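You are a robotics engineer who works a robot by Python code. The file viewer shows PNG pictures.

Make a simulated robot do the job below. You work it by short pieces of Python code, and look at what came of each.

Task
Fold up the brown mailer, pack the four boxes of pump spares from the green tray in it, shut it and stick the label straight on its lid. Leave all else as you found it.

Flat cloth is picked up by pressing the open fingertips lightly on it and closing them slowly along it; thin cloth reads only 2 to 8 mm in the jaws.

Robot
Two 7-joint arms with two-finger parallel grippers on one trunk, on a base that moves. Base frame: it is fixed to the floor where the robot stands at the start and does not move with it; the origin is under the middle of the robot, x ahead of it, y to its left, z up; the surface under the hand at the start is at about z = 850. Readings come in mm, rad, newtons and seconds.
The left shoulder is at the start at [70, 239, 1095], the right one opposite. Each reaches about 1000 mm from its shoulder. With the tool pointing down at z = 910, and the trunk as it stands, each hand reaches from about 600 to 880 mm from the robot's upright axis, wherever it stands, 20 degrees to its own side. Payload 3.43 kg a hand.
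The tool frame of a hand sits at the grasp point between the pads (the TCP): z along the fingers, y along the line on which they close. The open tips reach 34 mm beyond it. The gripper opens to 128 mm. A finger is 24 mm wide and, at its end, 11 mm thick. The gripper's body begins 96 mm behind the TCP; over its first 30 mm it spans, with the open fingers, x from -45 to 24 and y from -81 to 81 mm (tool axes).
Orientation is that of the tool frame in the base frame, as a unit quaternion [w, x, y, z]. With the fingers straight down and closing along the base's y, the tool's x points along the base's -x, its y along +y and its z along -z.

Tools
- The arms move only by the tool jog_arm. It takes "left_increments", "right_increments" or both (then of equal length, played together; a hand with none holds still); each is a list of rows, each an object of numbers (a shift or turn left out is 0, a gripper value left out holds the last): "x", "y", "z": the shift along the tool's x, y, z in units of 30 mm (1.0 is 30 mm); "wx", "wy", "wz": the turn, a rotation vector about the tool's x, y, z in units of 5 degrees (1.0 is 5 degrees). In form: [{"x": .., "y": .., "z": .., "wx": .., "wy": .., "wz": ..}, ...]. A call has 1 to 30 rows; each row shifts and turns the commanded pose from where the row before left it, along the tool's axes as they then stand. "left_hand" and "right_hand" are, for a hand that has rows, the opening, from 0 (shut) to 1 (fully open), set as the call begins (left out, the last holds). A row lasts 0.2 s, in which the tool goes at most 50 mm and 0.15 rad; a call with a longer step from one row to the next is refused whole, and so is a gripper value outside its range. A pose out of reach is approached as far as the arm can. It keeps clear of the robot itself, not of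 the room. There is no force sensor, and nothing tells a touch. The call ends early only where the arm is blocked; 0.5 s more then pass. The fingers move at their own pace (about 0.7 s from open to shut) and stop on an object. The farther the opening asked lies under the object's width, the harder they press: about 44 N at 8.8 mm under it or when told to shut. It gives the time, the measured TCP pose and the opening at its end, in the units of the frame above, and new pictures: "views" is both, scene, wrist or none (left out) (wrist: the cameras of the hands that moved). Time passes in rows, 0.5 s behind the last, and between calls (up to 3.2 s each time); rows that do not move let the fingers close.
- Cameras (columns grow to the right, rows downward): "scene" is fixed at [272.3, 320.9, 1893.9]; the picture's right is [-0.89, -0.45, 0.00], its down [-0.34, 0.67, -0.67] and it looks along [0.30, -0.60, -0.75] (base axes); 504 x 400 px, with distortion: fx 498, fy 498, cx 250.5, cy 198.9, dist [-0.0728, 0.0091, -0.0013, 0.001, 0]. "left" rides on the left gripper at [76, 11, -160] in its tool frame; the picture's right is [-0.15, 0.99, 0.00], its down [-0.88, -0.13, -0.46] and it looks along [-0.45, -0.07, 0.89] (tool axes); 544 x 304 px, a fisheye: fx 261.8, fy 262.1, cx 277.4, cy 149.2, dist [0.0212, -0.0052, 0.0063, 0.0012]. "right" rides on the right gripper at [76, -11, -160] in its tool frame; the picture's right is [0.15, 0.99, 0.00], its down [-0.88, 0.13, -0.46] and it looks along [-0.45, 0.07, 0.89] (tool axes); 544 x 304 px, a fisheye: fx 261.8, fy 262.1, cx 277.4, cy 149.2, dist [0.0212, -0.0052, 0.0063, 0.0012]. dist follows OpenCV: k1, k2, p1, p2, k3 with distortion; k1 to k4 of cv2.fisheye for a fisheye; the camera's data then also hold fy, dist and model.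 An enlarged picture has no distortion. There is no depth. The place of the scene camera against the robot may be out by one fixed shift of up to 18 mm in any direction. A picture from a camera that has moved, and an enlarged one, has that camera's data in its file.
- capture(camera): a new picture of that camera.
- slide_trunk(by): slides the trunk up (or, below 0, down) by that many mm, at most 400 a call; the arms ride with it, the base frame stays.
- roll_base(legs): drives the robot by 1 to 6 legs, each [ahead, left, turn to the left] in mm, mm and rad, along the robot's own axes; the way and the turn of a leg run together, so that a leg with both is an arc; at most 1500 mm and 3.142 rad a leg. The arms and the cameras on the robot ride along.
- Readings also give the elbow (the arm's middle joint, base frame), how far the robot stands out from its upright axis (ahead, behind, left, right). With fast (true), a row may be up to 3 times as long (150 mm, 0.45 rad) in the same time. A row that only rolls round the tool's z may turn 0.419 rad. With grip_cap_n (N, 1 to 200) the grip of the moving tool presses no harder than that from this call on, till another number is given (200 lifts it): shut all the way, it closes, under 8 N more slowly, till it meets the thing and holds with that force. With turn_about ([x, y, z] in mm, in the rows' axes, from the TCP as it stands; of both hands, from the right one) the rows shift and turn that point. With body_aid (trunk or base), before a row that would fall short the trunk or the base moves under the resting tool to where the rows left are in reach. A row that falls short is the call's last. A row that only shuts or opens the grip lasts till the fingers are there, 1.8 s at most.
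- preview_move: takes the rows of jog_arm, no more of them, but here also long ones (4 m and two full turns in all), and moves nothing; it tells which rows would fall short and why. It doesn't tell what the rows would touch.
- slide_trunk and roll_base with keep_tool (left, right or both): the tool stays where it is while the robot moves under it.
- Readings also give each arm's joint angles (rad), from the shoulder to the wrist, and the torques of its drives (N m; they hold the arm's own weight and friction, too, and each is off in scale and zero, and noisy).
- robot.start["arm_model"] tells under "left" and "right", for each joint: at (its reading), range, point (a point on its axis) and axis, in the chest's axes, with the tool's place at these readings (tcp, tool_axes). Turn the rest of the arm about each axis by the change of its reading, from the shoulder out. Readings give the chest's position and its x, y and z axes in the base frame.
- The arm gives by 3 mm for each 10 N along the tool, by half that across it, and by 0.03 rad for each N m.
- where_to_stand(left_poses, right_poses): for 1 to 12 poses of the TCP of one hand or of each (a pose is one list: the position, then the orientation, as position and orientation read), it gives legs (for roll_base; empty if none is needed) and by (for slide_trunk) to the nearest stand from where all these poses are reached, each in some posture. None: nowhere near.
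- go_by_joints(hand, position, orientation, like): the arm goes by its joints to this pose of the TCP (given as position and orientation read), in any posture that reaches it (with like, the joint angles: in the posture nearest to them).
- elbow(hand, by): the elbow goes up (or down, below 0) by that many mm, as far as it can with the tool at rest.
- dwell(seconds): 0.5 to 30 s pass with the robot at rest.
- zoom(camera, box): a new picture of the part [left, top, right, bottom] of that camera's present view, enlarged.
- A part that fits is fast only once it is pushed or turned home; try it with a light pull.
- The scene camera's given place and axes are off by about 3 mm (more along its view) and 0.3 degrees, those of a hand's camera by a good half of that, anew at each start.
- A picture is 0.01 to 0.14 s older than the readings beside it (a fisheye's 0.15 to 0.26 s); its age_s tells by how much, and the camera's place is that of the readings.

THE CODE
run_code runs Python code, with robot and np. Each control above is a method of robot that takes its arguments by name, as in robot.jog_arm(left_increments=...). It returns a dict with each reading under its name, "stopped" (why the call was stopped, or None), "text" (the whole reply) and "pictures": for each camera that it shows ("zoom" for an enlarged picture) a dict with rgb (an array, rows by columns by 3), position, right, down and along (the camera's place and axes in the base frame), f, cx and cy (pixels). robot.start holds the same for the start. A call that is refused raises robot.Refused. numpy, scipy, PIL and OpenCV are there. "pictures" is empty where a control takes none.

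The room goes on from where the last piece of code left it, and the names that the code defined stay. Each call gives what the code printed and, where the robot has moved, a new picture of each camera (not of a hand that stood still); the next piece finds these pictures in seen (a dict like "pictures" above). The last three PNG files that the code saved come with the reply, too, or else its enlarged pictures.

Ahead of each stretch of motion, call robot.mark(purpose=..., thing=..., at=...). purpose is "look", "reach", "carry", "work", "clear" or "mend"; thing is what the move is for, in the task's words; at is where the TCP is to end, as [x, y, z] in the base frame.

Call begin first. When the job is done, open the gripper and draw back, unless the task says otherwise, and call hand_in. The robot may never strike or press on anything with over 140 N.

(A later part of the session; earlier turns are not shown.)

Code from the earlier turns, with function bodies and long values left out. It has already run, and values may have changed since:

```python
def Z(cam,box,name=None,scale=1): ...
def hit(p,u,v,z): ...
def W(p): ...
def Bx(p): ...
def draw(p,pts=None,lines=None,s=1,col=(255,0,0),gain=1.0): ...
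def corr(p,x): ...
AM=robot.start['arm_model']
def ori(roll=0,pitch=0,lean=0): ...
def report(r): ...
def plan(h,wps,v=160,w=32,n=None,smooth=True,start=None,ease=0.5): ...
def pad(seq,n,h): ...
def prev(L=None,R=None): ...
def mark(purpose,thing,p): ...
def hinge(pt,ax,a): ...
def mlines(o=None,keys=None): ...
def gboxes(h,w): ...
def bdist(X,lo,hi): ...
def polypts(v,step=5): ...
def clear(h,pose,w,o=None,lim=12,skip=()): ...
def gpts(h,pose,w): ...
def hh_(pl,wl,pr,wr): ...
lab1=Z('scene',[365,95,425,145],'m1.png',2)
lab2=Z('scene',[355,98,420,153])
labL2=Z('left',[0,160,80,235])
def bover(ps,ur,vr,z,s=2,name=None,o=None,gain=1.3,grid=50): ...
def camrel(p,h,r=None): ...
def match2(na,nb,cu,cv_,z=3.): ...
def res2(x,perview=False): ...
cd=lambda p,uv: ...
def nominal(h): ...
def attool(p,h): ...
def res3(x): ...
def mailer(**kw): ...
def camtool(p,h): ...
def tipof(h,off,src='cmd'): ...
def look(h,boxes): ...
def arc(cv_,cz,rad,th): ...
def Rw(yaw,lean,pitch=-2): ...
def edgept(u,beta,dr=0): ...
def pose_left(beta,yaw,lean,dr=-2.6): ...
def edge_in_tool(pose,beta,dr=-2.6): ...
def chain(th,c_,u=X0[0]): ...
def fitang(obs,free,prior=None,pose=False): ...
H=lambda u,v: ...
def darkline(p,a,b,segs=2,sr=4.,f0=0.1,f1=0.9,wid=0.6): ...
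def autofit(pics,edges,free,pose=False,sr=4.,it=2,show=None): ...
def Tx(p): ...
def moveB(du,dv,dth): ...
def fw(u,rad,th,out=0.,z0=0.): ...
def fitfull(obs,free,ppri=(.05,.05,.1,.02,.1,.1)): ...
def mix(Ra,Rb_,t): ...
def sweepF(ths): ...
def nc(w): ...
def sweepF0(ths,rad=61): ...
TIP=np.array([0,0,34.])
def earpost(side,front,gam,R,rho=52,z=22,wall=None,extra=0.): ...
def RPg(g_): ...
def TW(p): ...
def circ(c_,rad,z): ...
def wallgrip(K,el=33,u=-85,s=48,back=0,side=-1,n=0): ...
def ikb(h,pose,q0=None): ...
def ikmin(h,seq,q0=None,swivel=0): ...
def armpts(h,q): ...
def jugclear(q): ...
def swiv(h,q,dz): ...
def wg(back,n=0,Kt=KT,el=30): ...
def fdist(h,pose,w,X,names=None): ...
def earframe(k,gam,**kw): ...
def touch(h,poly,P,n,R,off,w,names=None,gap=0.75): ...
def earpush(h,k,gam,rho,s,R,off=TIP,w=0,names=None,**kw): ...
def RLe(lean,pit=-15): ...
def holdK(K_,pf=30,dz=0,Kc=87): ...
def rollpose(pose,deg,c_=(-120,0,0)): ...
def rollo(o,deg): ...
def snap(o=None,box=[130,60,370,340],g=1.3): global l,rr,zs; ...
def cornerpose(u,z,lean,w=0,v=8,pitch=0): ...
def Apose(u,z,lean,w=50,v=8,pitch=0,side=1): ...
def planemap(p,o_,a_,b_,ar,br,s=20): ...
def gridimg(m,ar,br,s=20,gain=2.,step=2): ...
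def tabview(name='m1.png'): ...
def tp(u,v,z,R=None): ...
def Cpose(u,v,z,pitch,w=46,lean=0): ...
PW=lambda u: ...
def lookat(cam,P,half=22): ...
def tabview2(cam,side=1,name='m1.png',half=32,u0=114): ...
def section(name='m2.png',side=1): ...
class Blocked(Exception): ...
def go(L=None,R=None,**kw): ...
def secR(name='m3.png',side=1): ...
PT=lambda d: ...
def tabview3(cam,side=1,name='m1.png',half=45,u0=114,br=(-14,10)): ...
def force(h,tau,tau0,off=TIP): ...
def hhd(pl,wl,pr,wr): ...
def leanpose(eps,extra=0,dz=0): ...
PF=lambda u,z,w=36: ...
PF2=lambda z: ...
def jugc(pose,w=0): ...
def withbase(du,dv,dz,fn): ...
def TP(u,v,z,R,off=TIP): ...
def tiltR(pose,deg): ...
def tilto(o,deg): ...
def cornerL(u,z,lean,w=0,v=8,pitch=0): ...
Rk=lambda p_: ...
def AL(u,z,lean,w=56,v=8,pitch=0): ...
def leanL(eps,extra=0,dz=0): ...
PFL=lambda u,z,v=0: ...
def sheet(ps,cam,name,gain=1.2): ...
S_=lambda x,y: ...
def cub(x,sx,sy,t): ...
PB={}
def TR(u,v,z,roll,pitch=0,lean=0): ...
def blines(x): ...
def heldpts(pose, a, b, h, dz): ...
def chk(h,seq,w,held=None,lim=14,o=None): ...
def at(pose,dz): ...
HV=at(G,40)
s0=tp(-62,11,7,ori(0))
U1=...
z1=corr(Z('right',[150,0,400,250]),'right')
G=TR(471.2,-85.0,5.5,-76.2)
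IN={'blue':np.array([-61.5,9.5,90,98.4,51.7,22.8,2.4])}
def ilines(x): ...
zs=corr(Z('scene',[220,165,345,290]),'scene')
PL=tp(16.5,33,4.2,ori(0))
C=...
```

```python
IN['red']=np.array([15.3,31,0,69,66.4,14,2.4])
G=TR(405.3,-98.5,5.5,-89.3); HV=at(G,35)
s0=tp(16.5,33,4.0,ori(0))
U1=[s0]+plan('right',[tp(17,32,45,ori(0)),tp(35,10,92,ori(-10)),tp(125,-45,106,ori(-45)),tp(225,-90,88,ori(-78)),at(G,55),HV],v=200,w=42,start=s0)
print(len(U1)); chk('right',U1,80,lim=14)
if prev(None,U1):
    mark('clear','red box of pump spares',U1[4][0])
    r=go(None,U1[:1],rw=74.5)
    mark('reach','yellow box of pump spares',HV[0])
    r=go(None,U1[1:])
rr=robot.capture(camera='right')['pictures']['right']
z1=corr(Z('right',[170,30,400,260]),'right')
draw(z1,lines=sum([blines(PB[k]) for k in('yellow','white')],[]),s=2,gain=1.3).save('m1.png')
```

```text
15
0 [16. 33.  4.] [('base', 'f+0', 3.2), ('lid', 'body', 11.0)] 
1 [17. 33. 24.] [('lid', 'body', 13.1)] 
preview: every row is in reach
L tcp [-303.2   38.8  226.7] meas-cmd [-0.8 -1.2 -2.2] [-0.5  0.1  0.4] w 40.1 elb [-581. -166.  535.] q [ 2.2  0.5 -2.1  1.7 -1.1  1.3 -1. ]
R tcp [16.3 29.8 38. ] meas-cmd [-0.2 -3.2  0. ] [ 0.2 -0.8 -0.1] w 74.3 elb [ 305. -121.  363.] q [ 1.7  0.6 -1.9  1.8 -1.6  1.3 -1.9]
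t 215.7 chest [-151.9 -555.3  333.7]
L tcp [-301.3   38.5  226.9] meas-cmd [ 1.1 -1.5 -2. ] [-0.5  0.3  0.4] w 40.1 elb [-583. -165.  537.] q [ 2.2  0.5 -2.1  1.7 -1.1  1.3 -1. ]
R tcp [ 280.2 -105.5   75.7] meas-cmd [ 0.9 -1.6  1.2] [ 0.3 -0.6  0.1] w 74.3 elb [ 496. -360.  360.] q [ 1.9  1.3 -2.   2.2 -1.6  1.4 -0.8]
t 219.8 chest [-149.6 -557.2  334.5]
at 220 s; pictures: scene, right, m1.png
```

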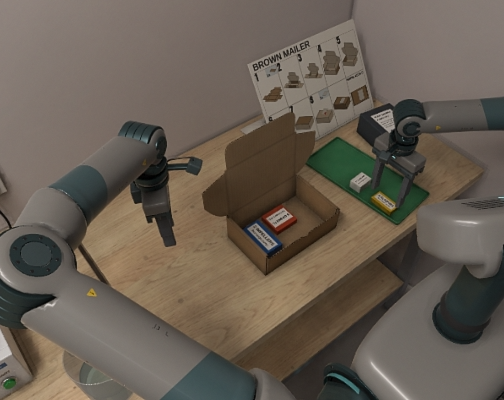

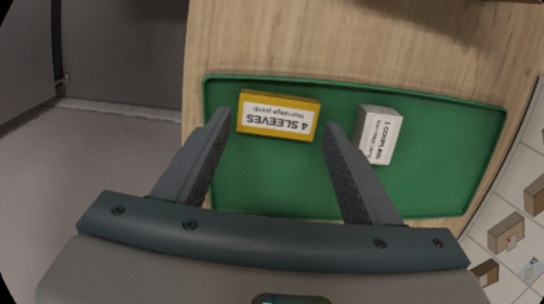

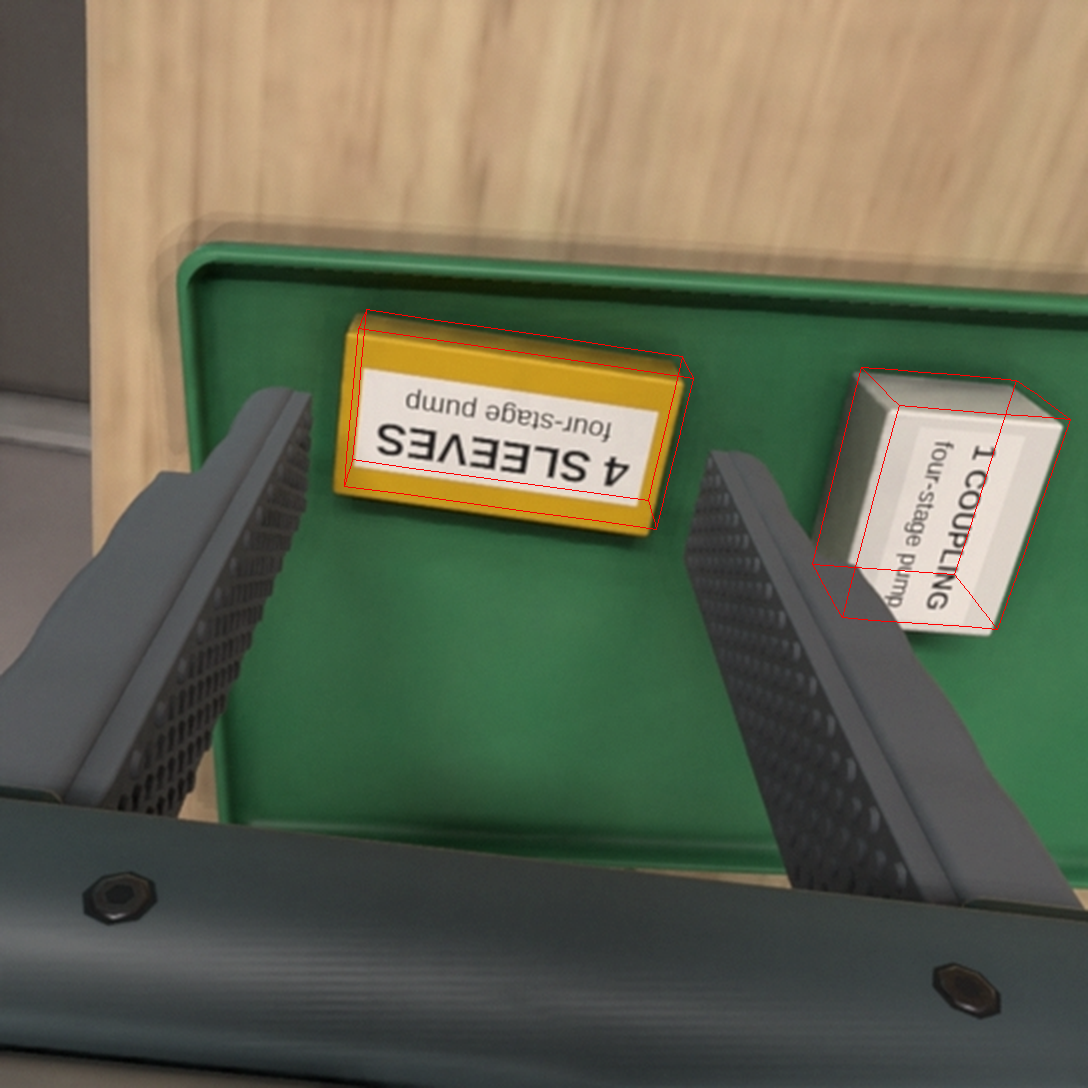

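```python
G=TR(405.6,-99.3,5.5,-89.3)
mark('reach','yellow box of pump spares',G[0])
r=go(None,plan('right',[G],v=60),rw=83)
r=go(None,[G],rw=63.5)
print(tipof('right',TIP,'m'))
PL=tp(75,-5,4.0,ori(-90))
C=plan('right',[at(G,28),tp(255,-92,78,ori(-90)),tp(170,-50,104,ori(-90)),tp(88,-10,98,ori(-90)),tp(75,-5,55,ori(-90)),tp(75,-5,13,ori(-90))],v=170,w=40)+[at(PL,2.5),PL]
chk('right',C,68,held=(34.7,68.7,15,3.5),lim=16); prev(None,C)
```

```text
L tcp [-301.3   38.5  226.8] meas-cmd [ 1.1 -1.5 -2.1] [-0.3  0.3  0.4] w 40.1 elb [-585. -164.  533.] q [ 2.2  0.5 -2.1  1.7 -1.1  1.3 -1. ]
R tcp [ 278.6 -106.5   39.8] meas-cmd [-1.  -1.9  0.3] [ 0.1 -0.5  0.1] w 83.3 elb [ 493. -356.  356.] q [ 1.8  1.3 -2.   2.2 -1.7  1.4 -0.7]
t 220.9 chest [-150.6 -556.7  335.5]
L tcp [-301.4   38.5  226.9] meas-cmd [ 1.  -1.5 -2. ] [-0.3  0.3  0.4] w 40.1 elb [-585. -164.  533.] q [ 2.2  0.5 -2.1  1.7 -1.1  1.3 -1. ]
R tcp [ 278.8 -106.3   39.6] meas-cmd [-0.9 -1.7  0.1] [ 0.6 -0.9  0.2] w 69.0 elb [ 493. -356.  356.] q [ 1.8  1.3 -2.   2.2 -1.7  1.3 -0.7]
t 221.5 chest [-150.7 -556.7  335.5]
[ 279.3 -106.     5.6]
11 [75. -5. 13.] [('base', 'f+0', 12.2)] 
12 [75. -5.  6.] [('base', 'f+0', 5.7)] 
13 [75. -5.  4.] [('base', 'f+0', 3.2)] 
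preview: every row is in reach
at 222 s; pictures: scene, right
```

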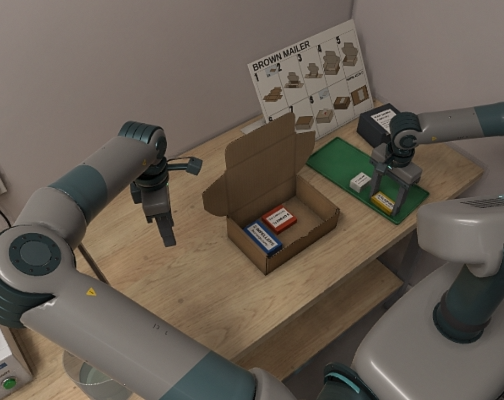

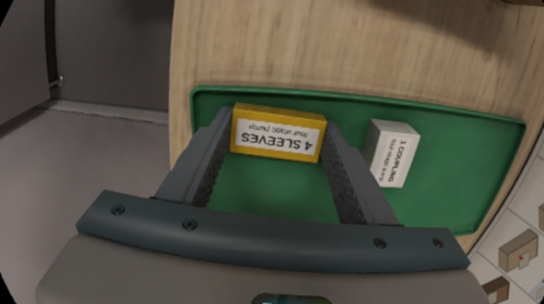

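```python
mark('carry','yellow box of pump spares',PL[0])
r=go(None,C)
print(tipof('right',TIP,'m'))
snap(box=[200,130,370,300])
```

```text
L tcp [-302.    38.7  227.7] meas-cmd [ 0.3 -1.3 -1.2] [-0.3  0.3  0.3] w 40.1 elb [-583. -165.  536.] q [ 2.2  0.5 -2.1  1.7 -1.1  1.3 -1. ]
R tcp [74.  -6.3 38.7] meas-cmd [-1.  -1.3  0.7] [ 0.2 -0.7 -0.1] w 69.0 elb [ 356. -159.  379.] q [ 1.7  0.7 -2.   2.  -1.6  1.3 -0.4]
t 225.1 chest [-150.1 -556.9  334.4]
[74.4 -6.1  4.7]
at 225 s; pictures: scene, right, m1.png, m2.png, m3.png
```

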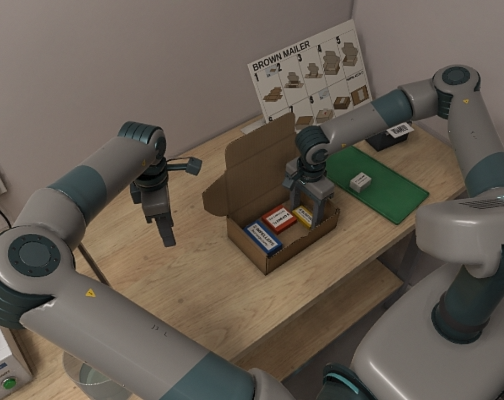

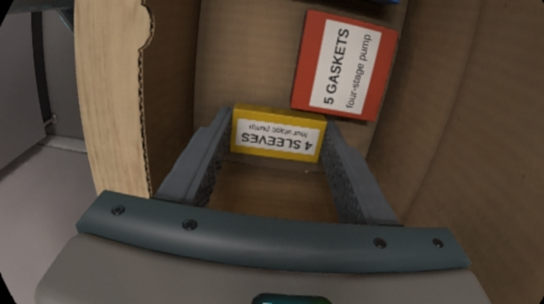

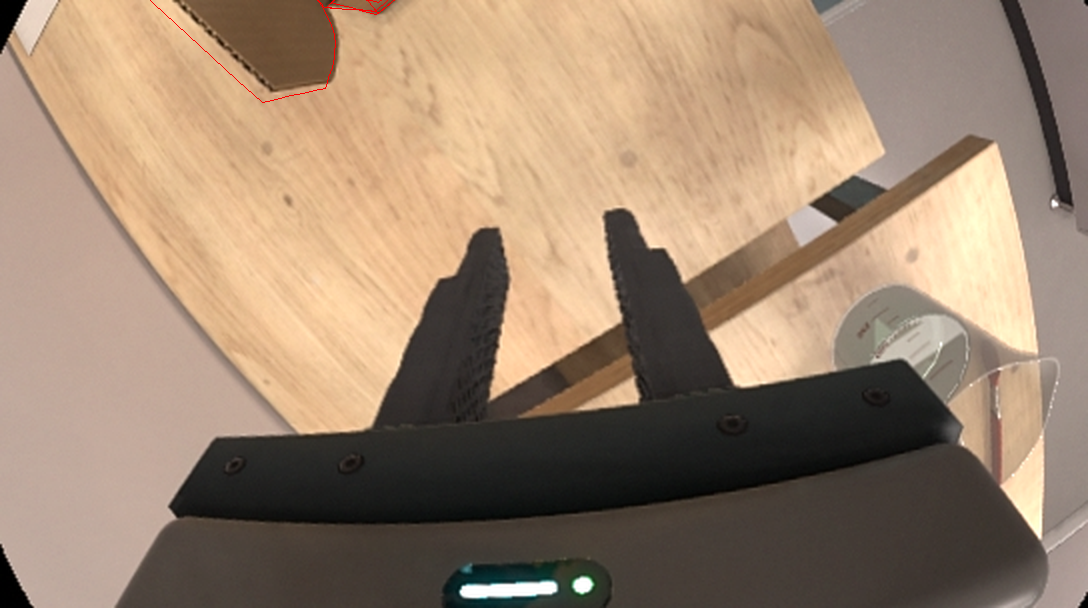

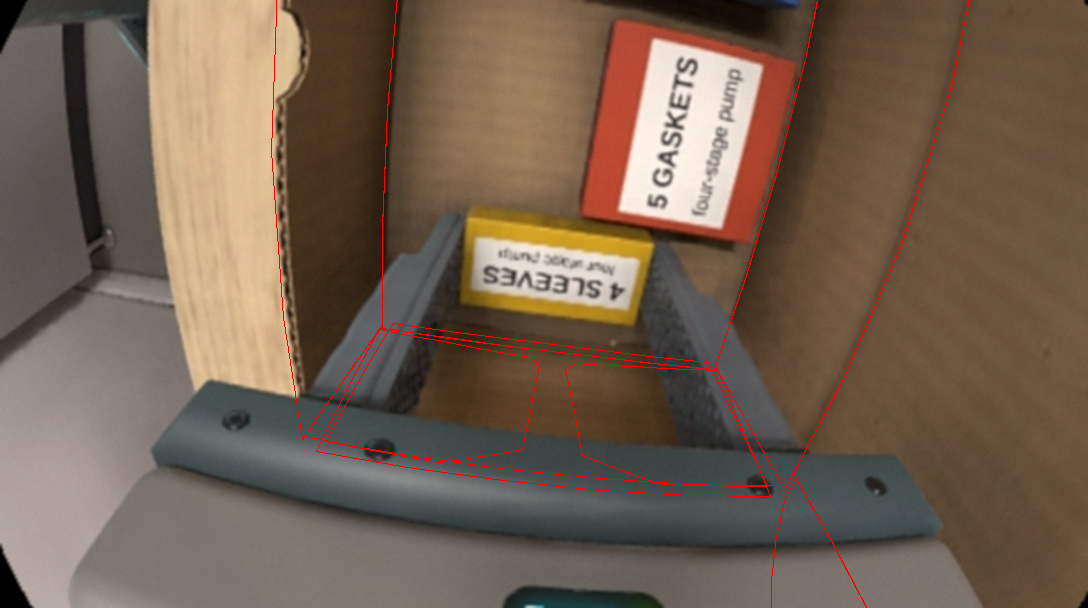

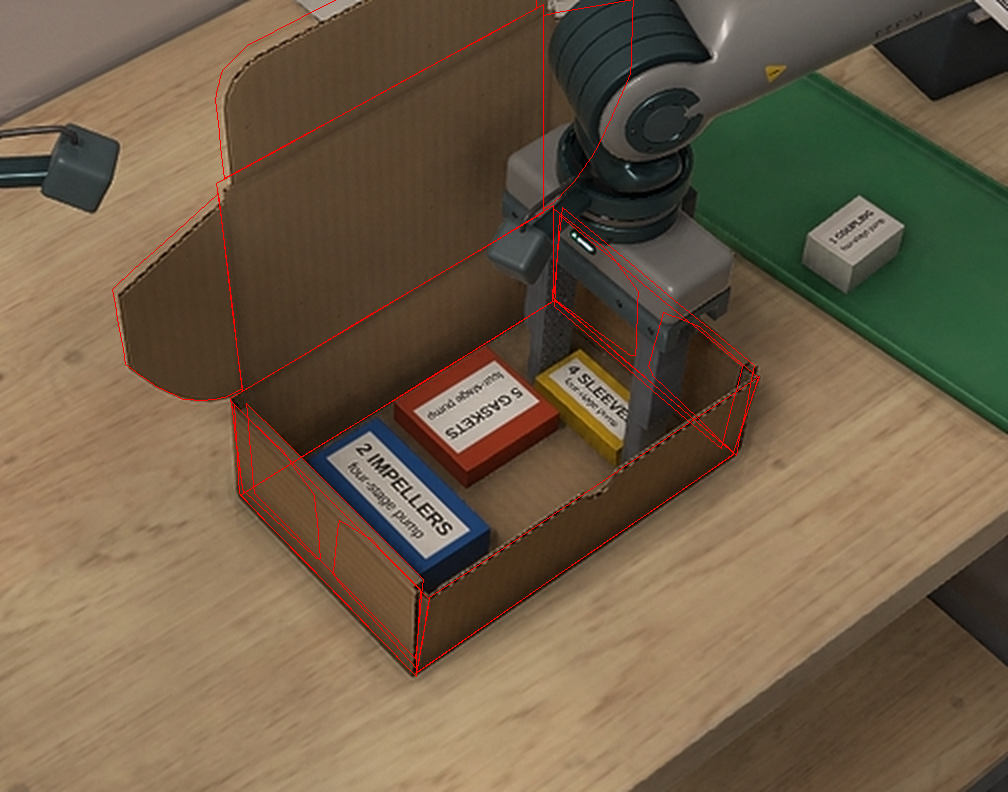

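```python
IN['yellow']=np.array([74.4,-6.3,0,34.7,69,15,2.4])
G=TR(407.0,-6.5,16.0,4.4); HV=at(G,32)
s0=tp(75,-5,3.8,ori(-90))
U1=[s0]+plan('right',[tp(75,-5,50,ori(-90)),tp(88,-8,94,ori(-84)),tp(170,-14,108,ori(-50)),tp(255,-13,88,ori(-12)),at(G,48),HV],v=200,w=42,start=s0)
print(len(U1)); chk('right',U1,76,lim=14)
if prev(None,U1):
    mark('clear','yellow box of pump spares',U1[4][0])
    r=go(None,U1[:1],rw=75.5)
    mark('reach','white box of pump spares',HV[0])
    r=go(None,U1[1:])
rr=robot.capture(camera='right')['pictures']['right']; hovW=corr(rr,'right')
z1=corr(Z('right',[170,30,400,260]),'right')
draw(z1,lines=sum([blines(PB[k]) for k in('white',)],[]),s=2,gain=1.3).save('m1.png')
```

```text
16
0 [75. -5.  4.] [('base', 'f+0', 3.0)] 
preview: every row is in reach
L tcp [-301.7   38.8  227.6] meas-cmd [ 0.7 -1.2 -1.3] [-0.3  0.3  0.3] w 40.1 elb [-583. -165.  536.] q [ 2.2  0.5 -2.1  1.7 -1.1  1.3 -1. ]
R tcp [75.9 -6.7 36.1] meas-cmd [ 0.9 -1.7 -1.7] [ 0.2 -0.7  0. ] w 75.0 elb [ 358. -162.  377.] q [ 1.7  0.7 -2.   2.  -1.6  1.3 -0.4]
t 225.9 chest [-150.  -556.7  334.3]
L tcp [-300.9   39.   225.9] meas-cmd [ 1.5 -1.  -3. ] [-0.3  0.3  0.3] w 40.1 elb [-584. -163.  537.] q [ 2.2  0.5 -2.1  1.7 -1.1  1.3 -1. ]
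R tcp [281.1 -12.9  83.2] meas-cmd [-0.5 -1.   1.2] [ 0.4 -0.7 -0.2] w 75.0 elb [ 467. -294.  370.] q [ 1.8  1.2 -1.9  1.9 -1.5  1.4 -2.5]
t 230.1 chest [-150.  -556.2  332.7]
at 230 s; pictures: scene, right, m1.png
```

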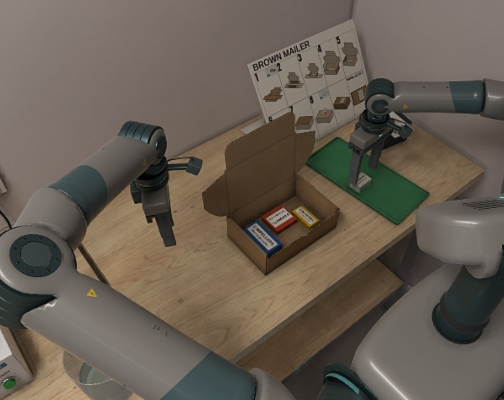

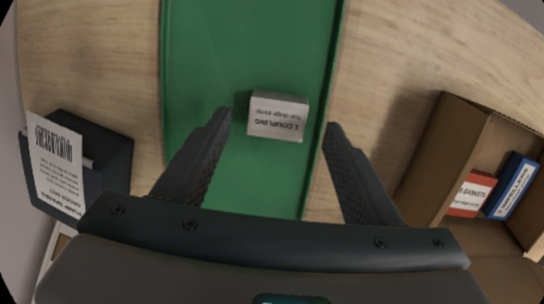

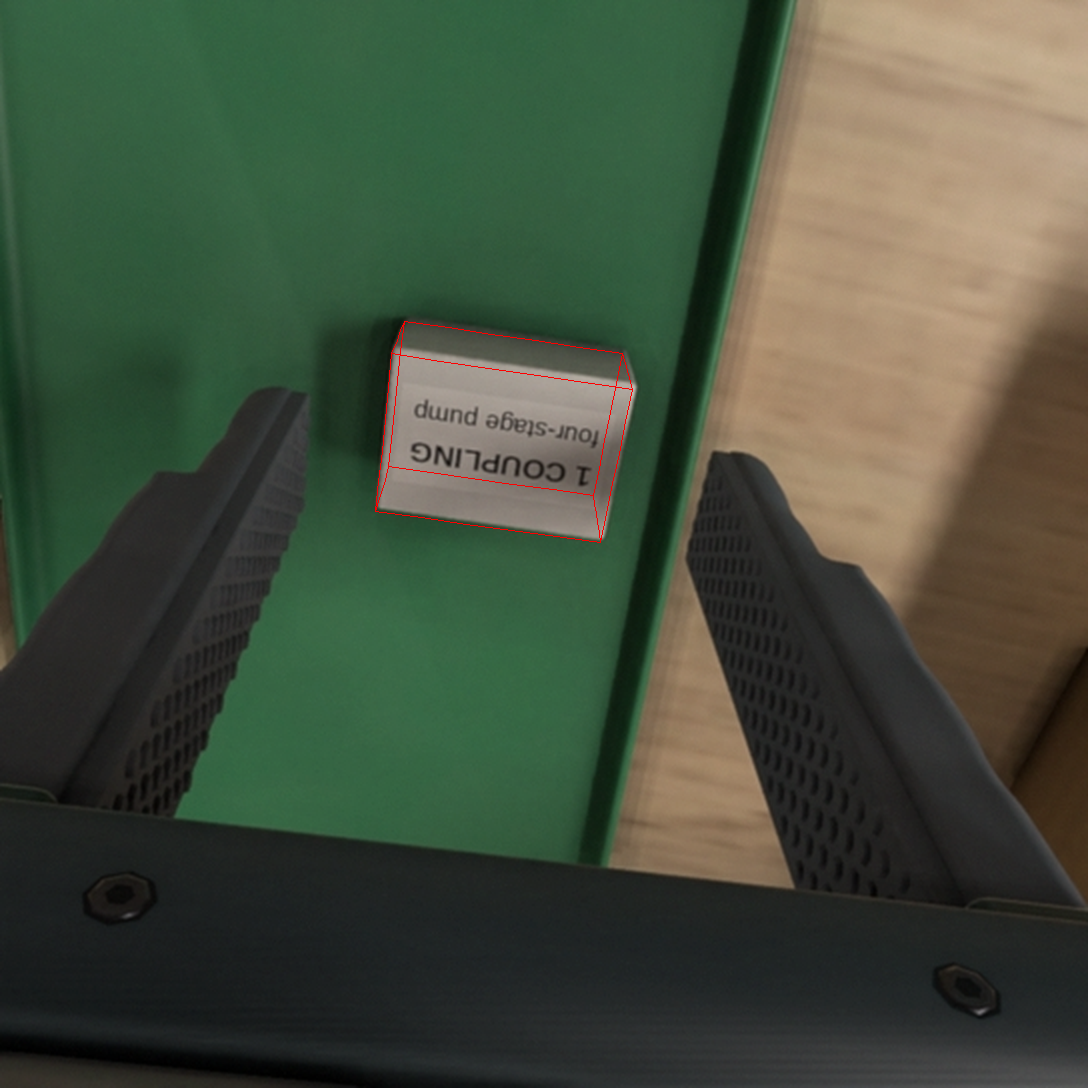

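```python
labA=corr(Z('right',[5,95,145,235]),'right'); labB=corr(Z('right',[15,100,105,190]),'right'); labS=corr(Z('scene',[345,85,425,165]),'scene')
draw(labA,s=2,gain=1.6).save('m1.png'); draw(labB,s=2,gain=1.8).save('m2.png')
for (x,y) in [(690,350),(722,350),(732,350),(585,850),(610,850)]:
    print((x,y),[Tx(hit(z1,x/2,y/2,W([0,0,z])[2])).round(1) for z in(4,14)])
print(Tx(labA['position']))
print(type(lab1),type(lab2),type(labL2))
```

```text
(690, 350) [array([368.9, -30.6,   4. ]), array([371.1, -33. ,  14. ])]
(722, 350) [array([362. , -32.2,   4. ]), array([364.5, -34.5,  14. ])]
(732, 350) [array([359.8, -32.7,   4. ]), array([362.4, -35. ,  14. ])]
(585, 850) [array([354.7, 114.4,   4. ]), array([357.5, 105.7,  14. ])]
(610, 850) [array([347.9, 112.7,   4. ]), array([351. , 104.1,  14. ])]
[420.5 -87.6 237.9]
<class 'dict'> <class 'dict'> <class 'dict'>
at 230 s; pictures: m1.png, m2.png
```

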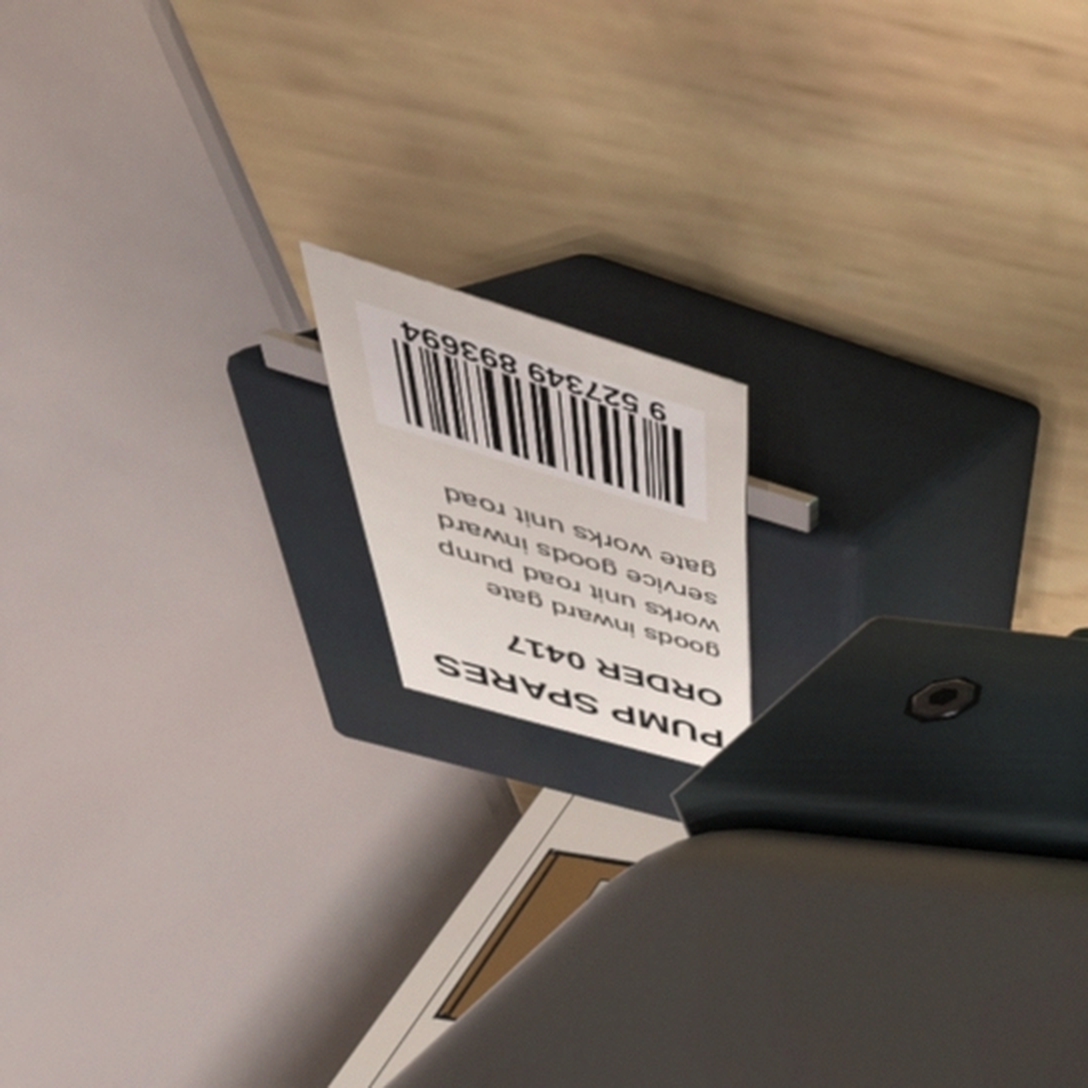

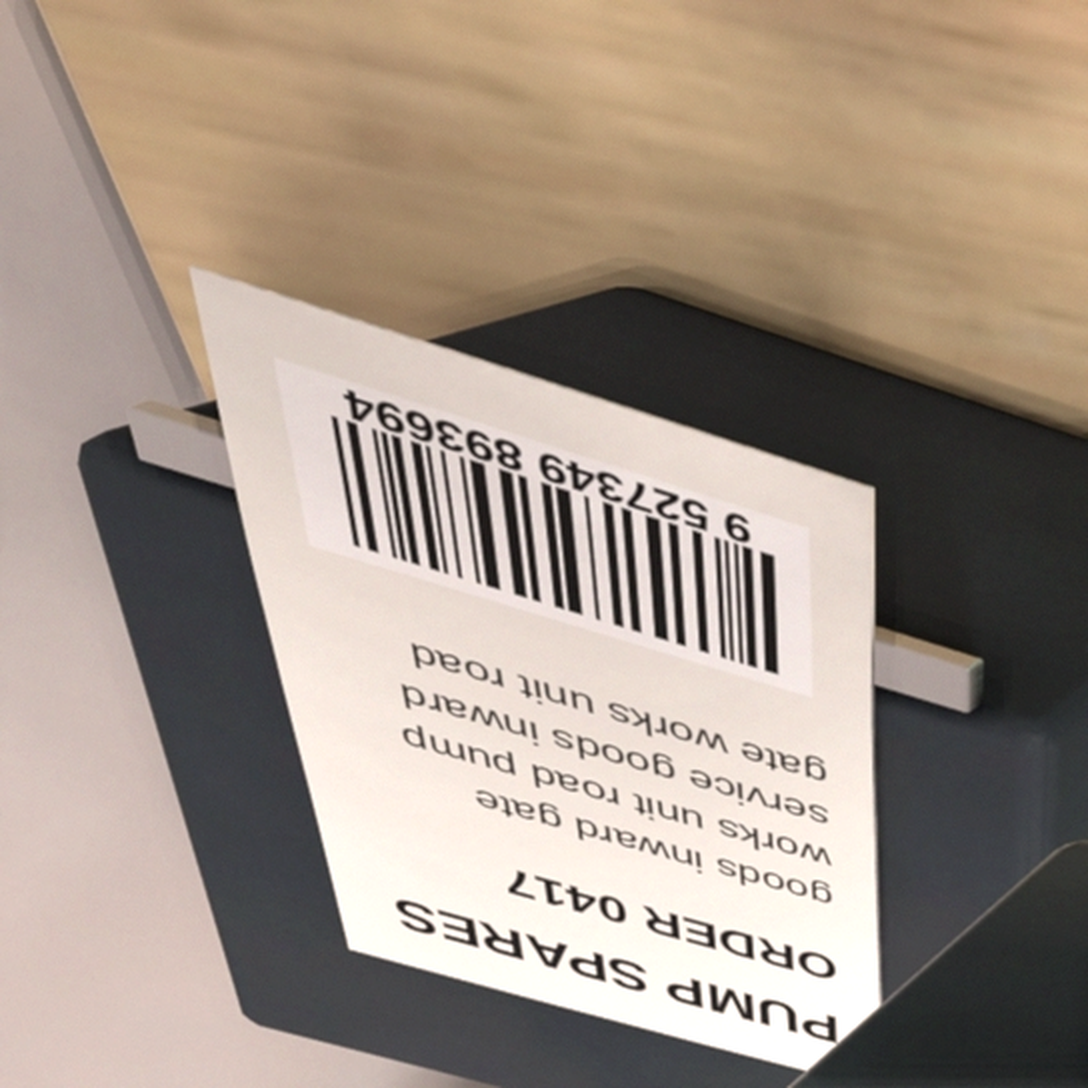

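```python
G=TR(407.0,-6.3,15.0,4.4)
mark('reach','white box of pump spares',G[0])
r=go(None,plan('right',[G],v=60),rw=59)
r=go(None,[G],rw=43.5)
t_=tipof('right',TIP,'m'); print(t_)
labC=corr(Z('right',[0,85,140,225]),'right')
dz=t_[2]-4.0
PL=tp(11.5,-26,2.4+dz-0.8,ori(0))
C=plan('right',[at(G,28),tp(250,-15,88,ori(4)),tp(150,-20,114,ori(2)),tp(35,-25,100,ori(0)),tp(11.5,-26,60,ori(0)),at(PL,9)],v=170,w=40)+[at(PL,2.5),PL]
chk('right',C,49,held=(34.7,48.6,25.3,dz),lim=16); prev(None,C)
```

```text
L tcp [-300.6   39.   225.8] meas-cmd [ 1.7 -1.  -3.1] [-0.4  0.4  0.3] w 40.1 elb [-584. -163.  537.] q [ 2.2  0.5 -2.1  1.7 -1.1  1.3 -1. ]
R tcp [281.6 -14.7  50.6] meas-cmd [ 0.  -3.1  1.6] [ 0.4 -0.7 -0.1] w 59.0 elb [ 469. -290.  365.] q [ 1.8  1.1 -1.9  1.9 -1.6  1.4 -2.5]
t 231.3 chest [-150.  -556.2  333. ]
L tcp [-300.8   38.9  225.9] meas-cmd [ 1.6 -1.1 -3. ] [-0.3  0.3  0.3] w 40.1 elb [-584. -163.  537.] q [ 2.2  0.5 -2.1  1.7 -1.1  1.3 -1. ]
R tcp [281.9 -14.5  50.5] meas-cmd [ 0.4 -2.9  1.5] [ 0.3 -0.7 -0.1] w 48.4 elb [ 469. -290.  365.] q [ 1.8  1.1 -1.9  1.9 -1.6  1.4 -2.5]
t 231.8 chest [-150.1 -556.3  333. ]
[282.4 -14.4  16.5]
13 [ 12. -26.  17.] [('base', 'f+0', 15.8)] 
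14 [ 12. -26.  14.] [('base', 'f+0', 13.3)] 
preview: every row is in reach
at 232 s; pictures: scene, right, 775_zoom.png
```

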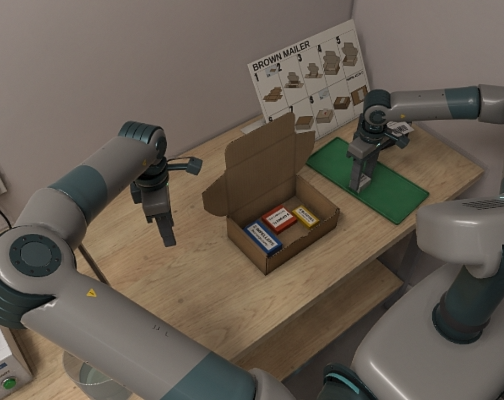

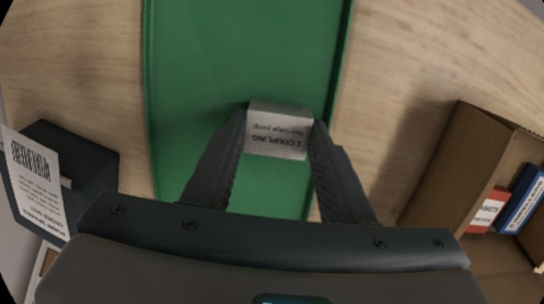

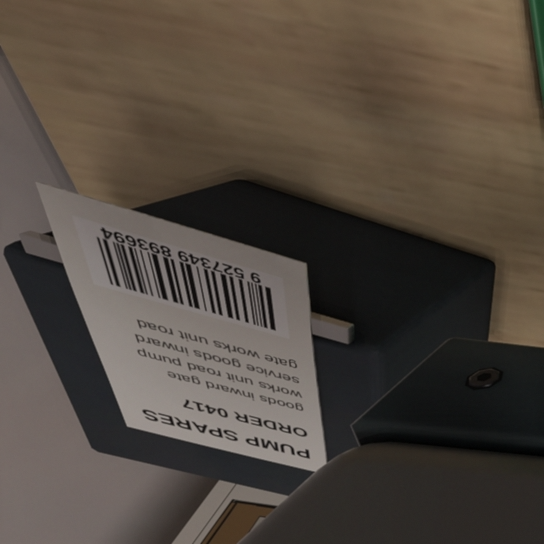

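```python
mark('carry','white box of pump spares',PL[0])
r=go(None,C)
print(tipof('right',TIP,'m'))
snap(box=[170,90,380,300])
```

```text
L tcp [-302.8   38.4  226.9] meas-cmd [-0.4 -1.6 -2. ] [-0.5  0.3  0.4] w 40.1 elb [-580. -162.  536.] q [ 2.2  0.5 -2.1  1.7 -1.1  1.3 -1. ]
R tcp [ 11.1 -27.7  48.8] meas-cmd [-0.4 -1.7  0.7] [ 0.3 -0.9  0.1] w 48.4 elb [ 317. -129.  373.] q [ 1.7  0.6 -1.9  2.  -1.6  1.3 -1.8]
t 235.1 chest [-150.3 -557.5  335.9]
[ 11.6 -27.6  14.8]
at 235 s; pictures: scene, right, m1.png, m2.png, m3.png
```

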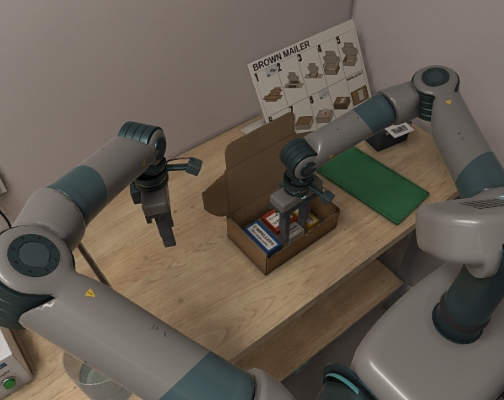

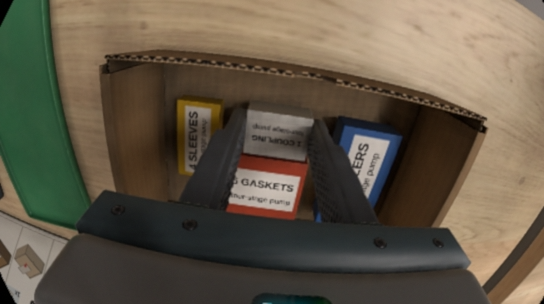

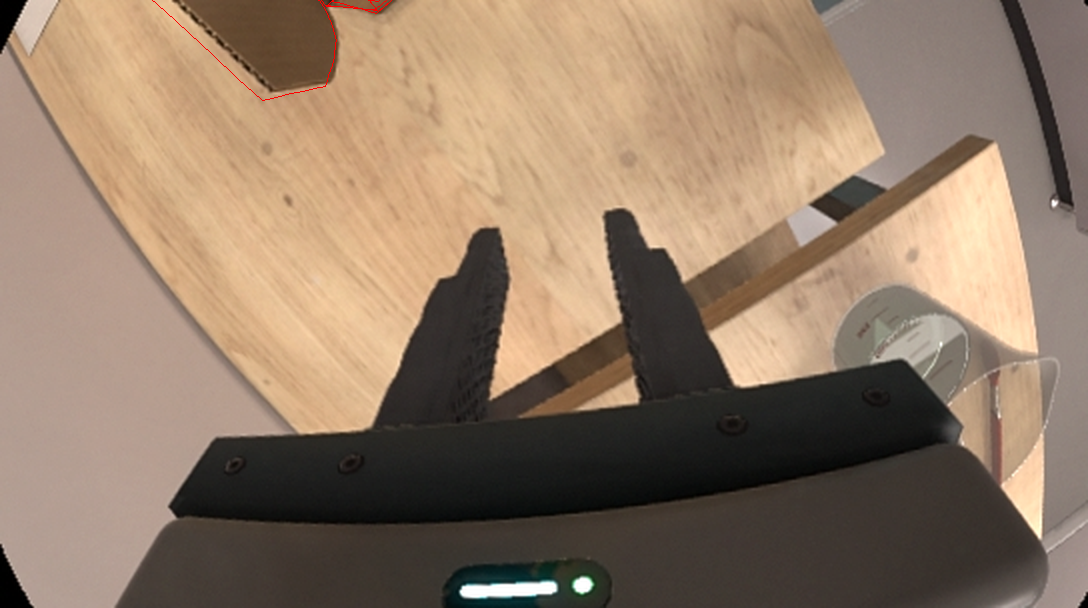

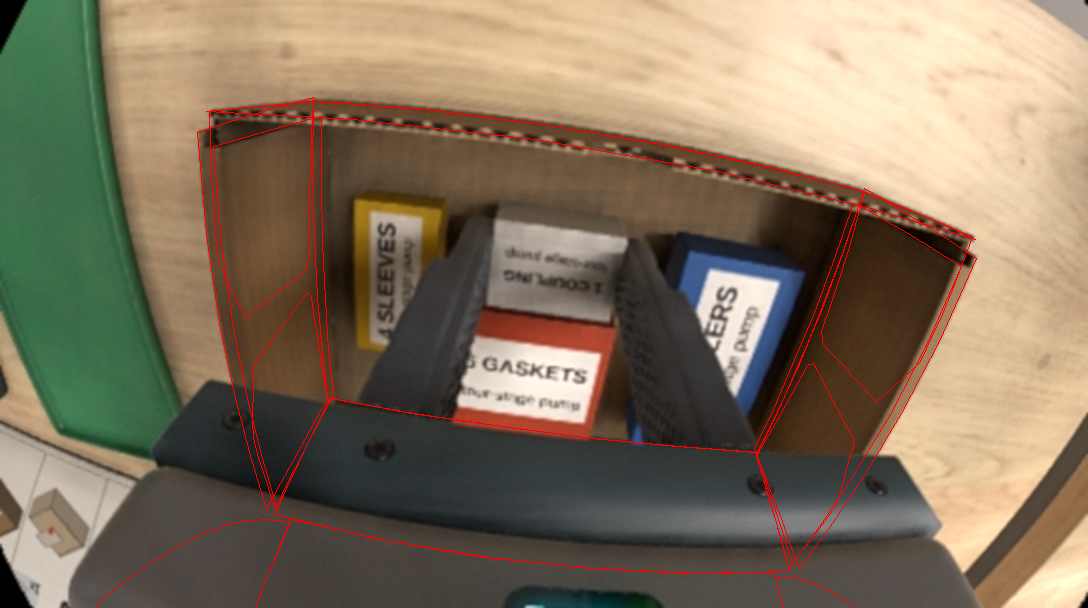

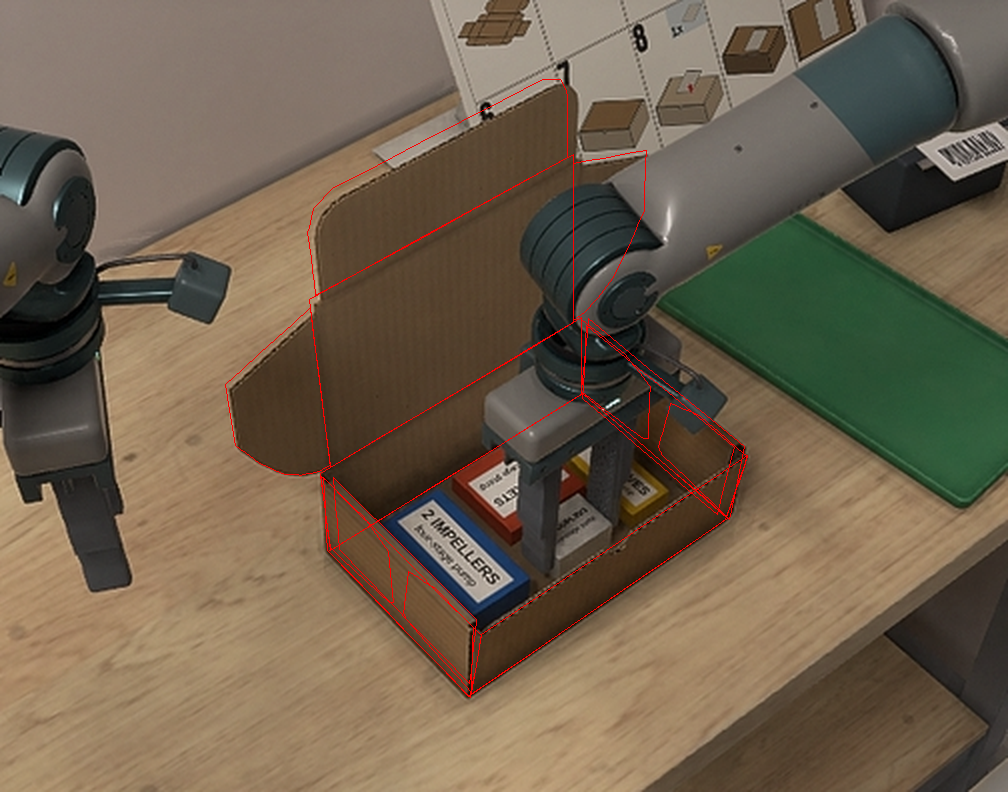

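```python
IN['white']=np.array([11.6,-27.6,0,48.6,34.7,25.3,2.4])
o=mailer()
for k in('K','lid','flap','wR','F','iR'): print(k); print(o[k].round(1).tolist())
print(np.array(AM['left']['range']).round(2).tolist(),np.array(AM['right']['range']).round(2).tolist())
```

```text
K
[[-117.8, 76.4, 0.8], [117.8, 76.4, 0.8], [117.8, 83.7, 77.4], [-117.8, 83.7, 77.4]]
lid
[[-109.6, 83.7, 77.4], [109.6, 83.7, 77.4], [109.6, 97.7, 225.2], [-109.6, 97.7, 225.2]]
flap
[[-104.6, 97.7, 225.2], [104.6, 97.7, 225.2], [104.6, 102.4, 274.8], [98.6, 103.8, 289.6], [82.7, 104.5, 296.6], [-82.7, 104.5, 296.6], [-98.6, 103.8, 289.6], [-104.6, 102.4, 274.8]]
wR
[[109.6, 83.9, 79.4], [119.5, 84.0, 80.4], [133.5, 84.5, 86.4], [147.4, 85.6, 97.3], [162.3, 87.4, 117.1], [177.3, 89.9, 142.9], [177.3, 94.9, 195.4], [109.6, 97.0, 218.2]]
F
[[-117.8, -76.4, 0.8], [117.8, -76.4, 0.8], [117.8, -83.7, 77.1], [-117.8, -83.7, 77.1]]
iR
[[114.0, -74.2, 79.5], [114.0, -70.7, 4.0], [114.0, 70.7, 4.0], [114.0, 74.2, 79.5]]
[[-1.15, 2.97], [-0.4, 2.57], [-2.57, 2.57], [0.03, 2.51], [-2.86, 2.86], [-2.01, 2.01], [-3.0, 3.0]] [[-1.15, 2.97], [-0.4, 2.57], [-2.57, 2.57], [0.03, 2.51], [-2.86, 2.86], [-2.01, 2.01], [-3.0, 3.0]]
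at 235 s; pictures: none, as the robot has not moved
```

```python
o=mailer()
za=corr(Z('scene',[195,140,275,220]),'scene'); zb=corr(Z('scene',[245,100,325,180]),'scene')
zl=corr(Z('left',[70,0,200,130]),'left')
draw(za,lines=mlines(o,['lid','flap','wL','wR']),s=2,gain=1.5).save('m1.png'); draw(zb,lines=mlines(o,['lid','flap','wL','wR']),s=2,gain=1.5).save('m2.png'); draw(zl,lines=mlines(o,['lid','flap','wL','wR']),s=2,gain=1.5).save('m3.png')
print(za['rgb'].shape,zl['rgb'].shape, Bx(zl['position']), Bx(za['position']))
```

```text
(396, 504, 3) (544, 544, 3) [-251.1   -6.8  389.1] [-573.2 -580.6 1032.9]
at 235 s; pictures: m1.png, m2.png, m3.png
```

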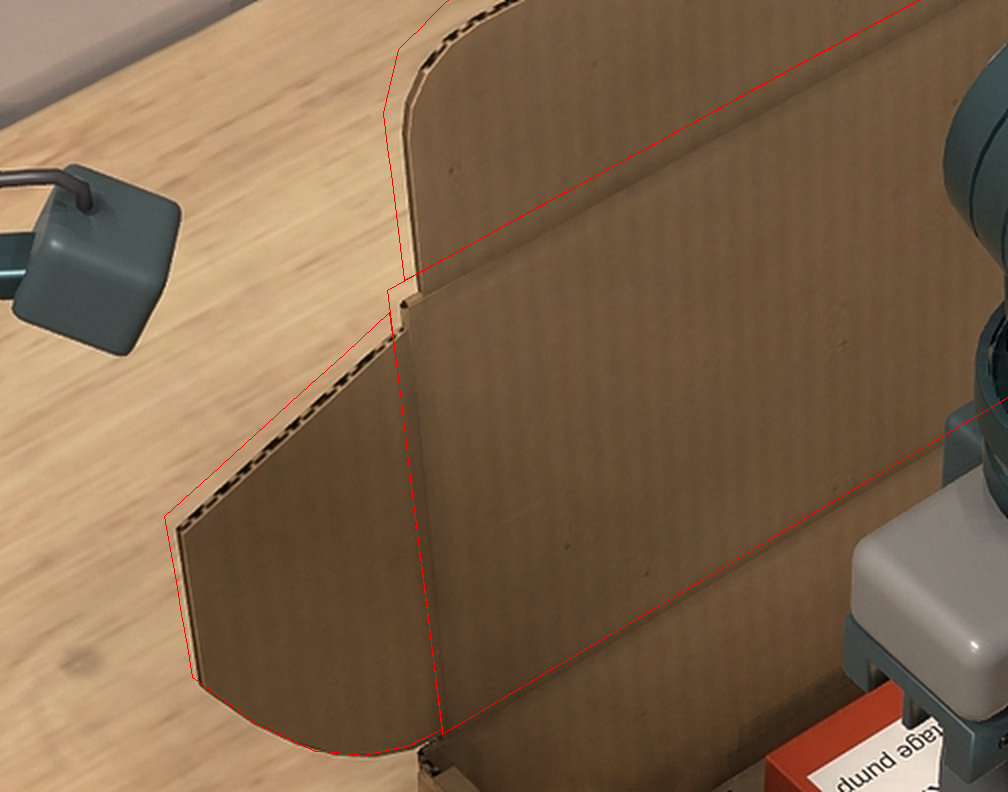

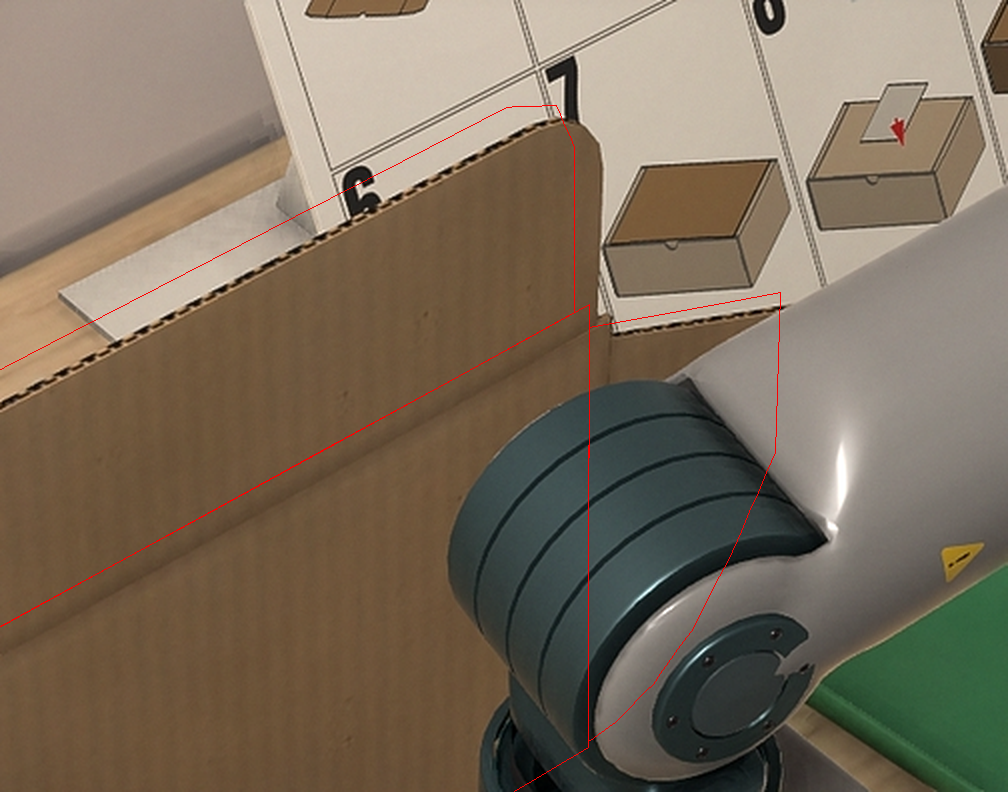

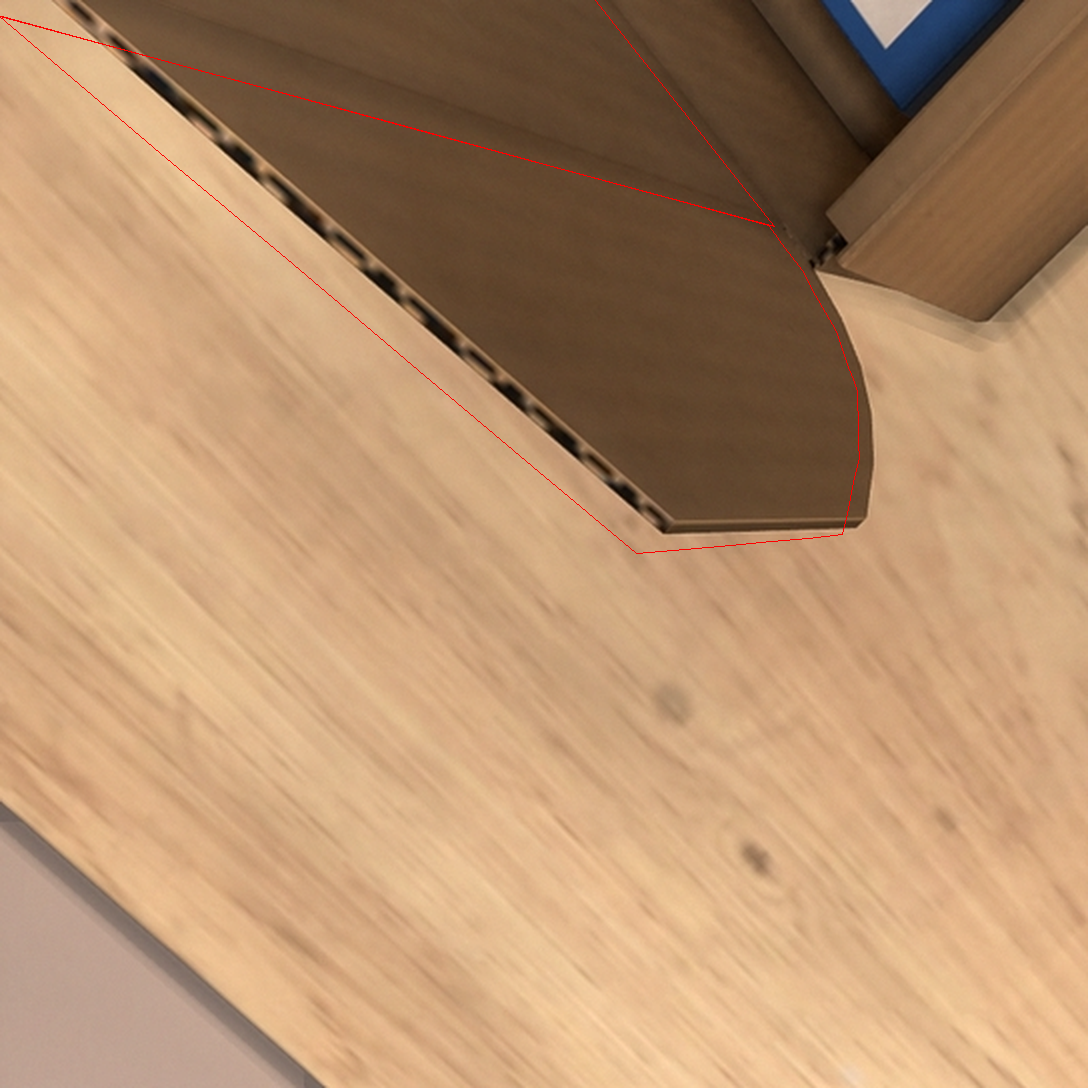

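```python
h2=lambda x,y:np.array([x/2-.25,y/2-.25])
zc=corr(Z('scene',[255,190,355,280]),'scene')
draw(zc,lines=mlines(o,['F','K','sR','sL','base']),s=2,gain=1.6).save('m1.png')
obs=[(za,'wL',6,h2(179,530)),(za,'wL',5,h2(200,683)),(za,'wL',7,h2(405,329)),(za,'lid',3,h2(404,303)),(zl,'wL',6,h2(668,526)),(zl,'wL',5,h2(861,522)),(zl,'wL',(6,7),h2(77,10)),(zb,'wR',7,h2(613,332)),(zb,'flap',(4,5),h2(300,243)),(zb,'flap',(4,5),h2(20,398)),(zb,'flap',(1,2),h2(600,230)),(zb,'lid',2,h2(608,315))]
x,g=fitfull(obs,['lid','wL','flap'],ppri=(.5,.5,1,5,5,5))
```

```text
{'lid': 2.8, 'wL': 0.7, 'flap': -0.3, 'du': 0.3, 'dv': 0.3, 'yaw': -0.0, 'tilt': -0.0, 'roll': 0.1, 'dz': 0.1} res [ 0.3  0.3  0.4  0.8  0.4 -0.4  0.1  0.6 -0.7 -0.2 -1.  -0.2  0.3 -1.5  1.7  1.  -0.7  0.7  0.1  0.5]
at 235 s; pictures: m1.png
```

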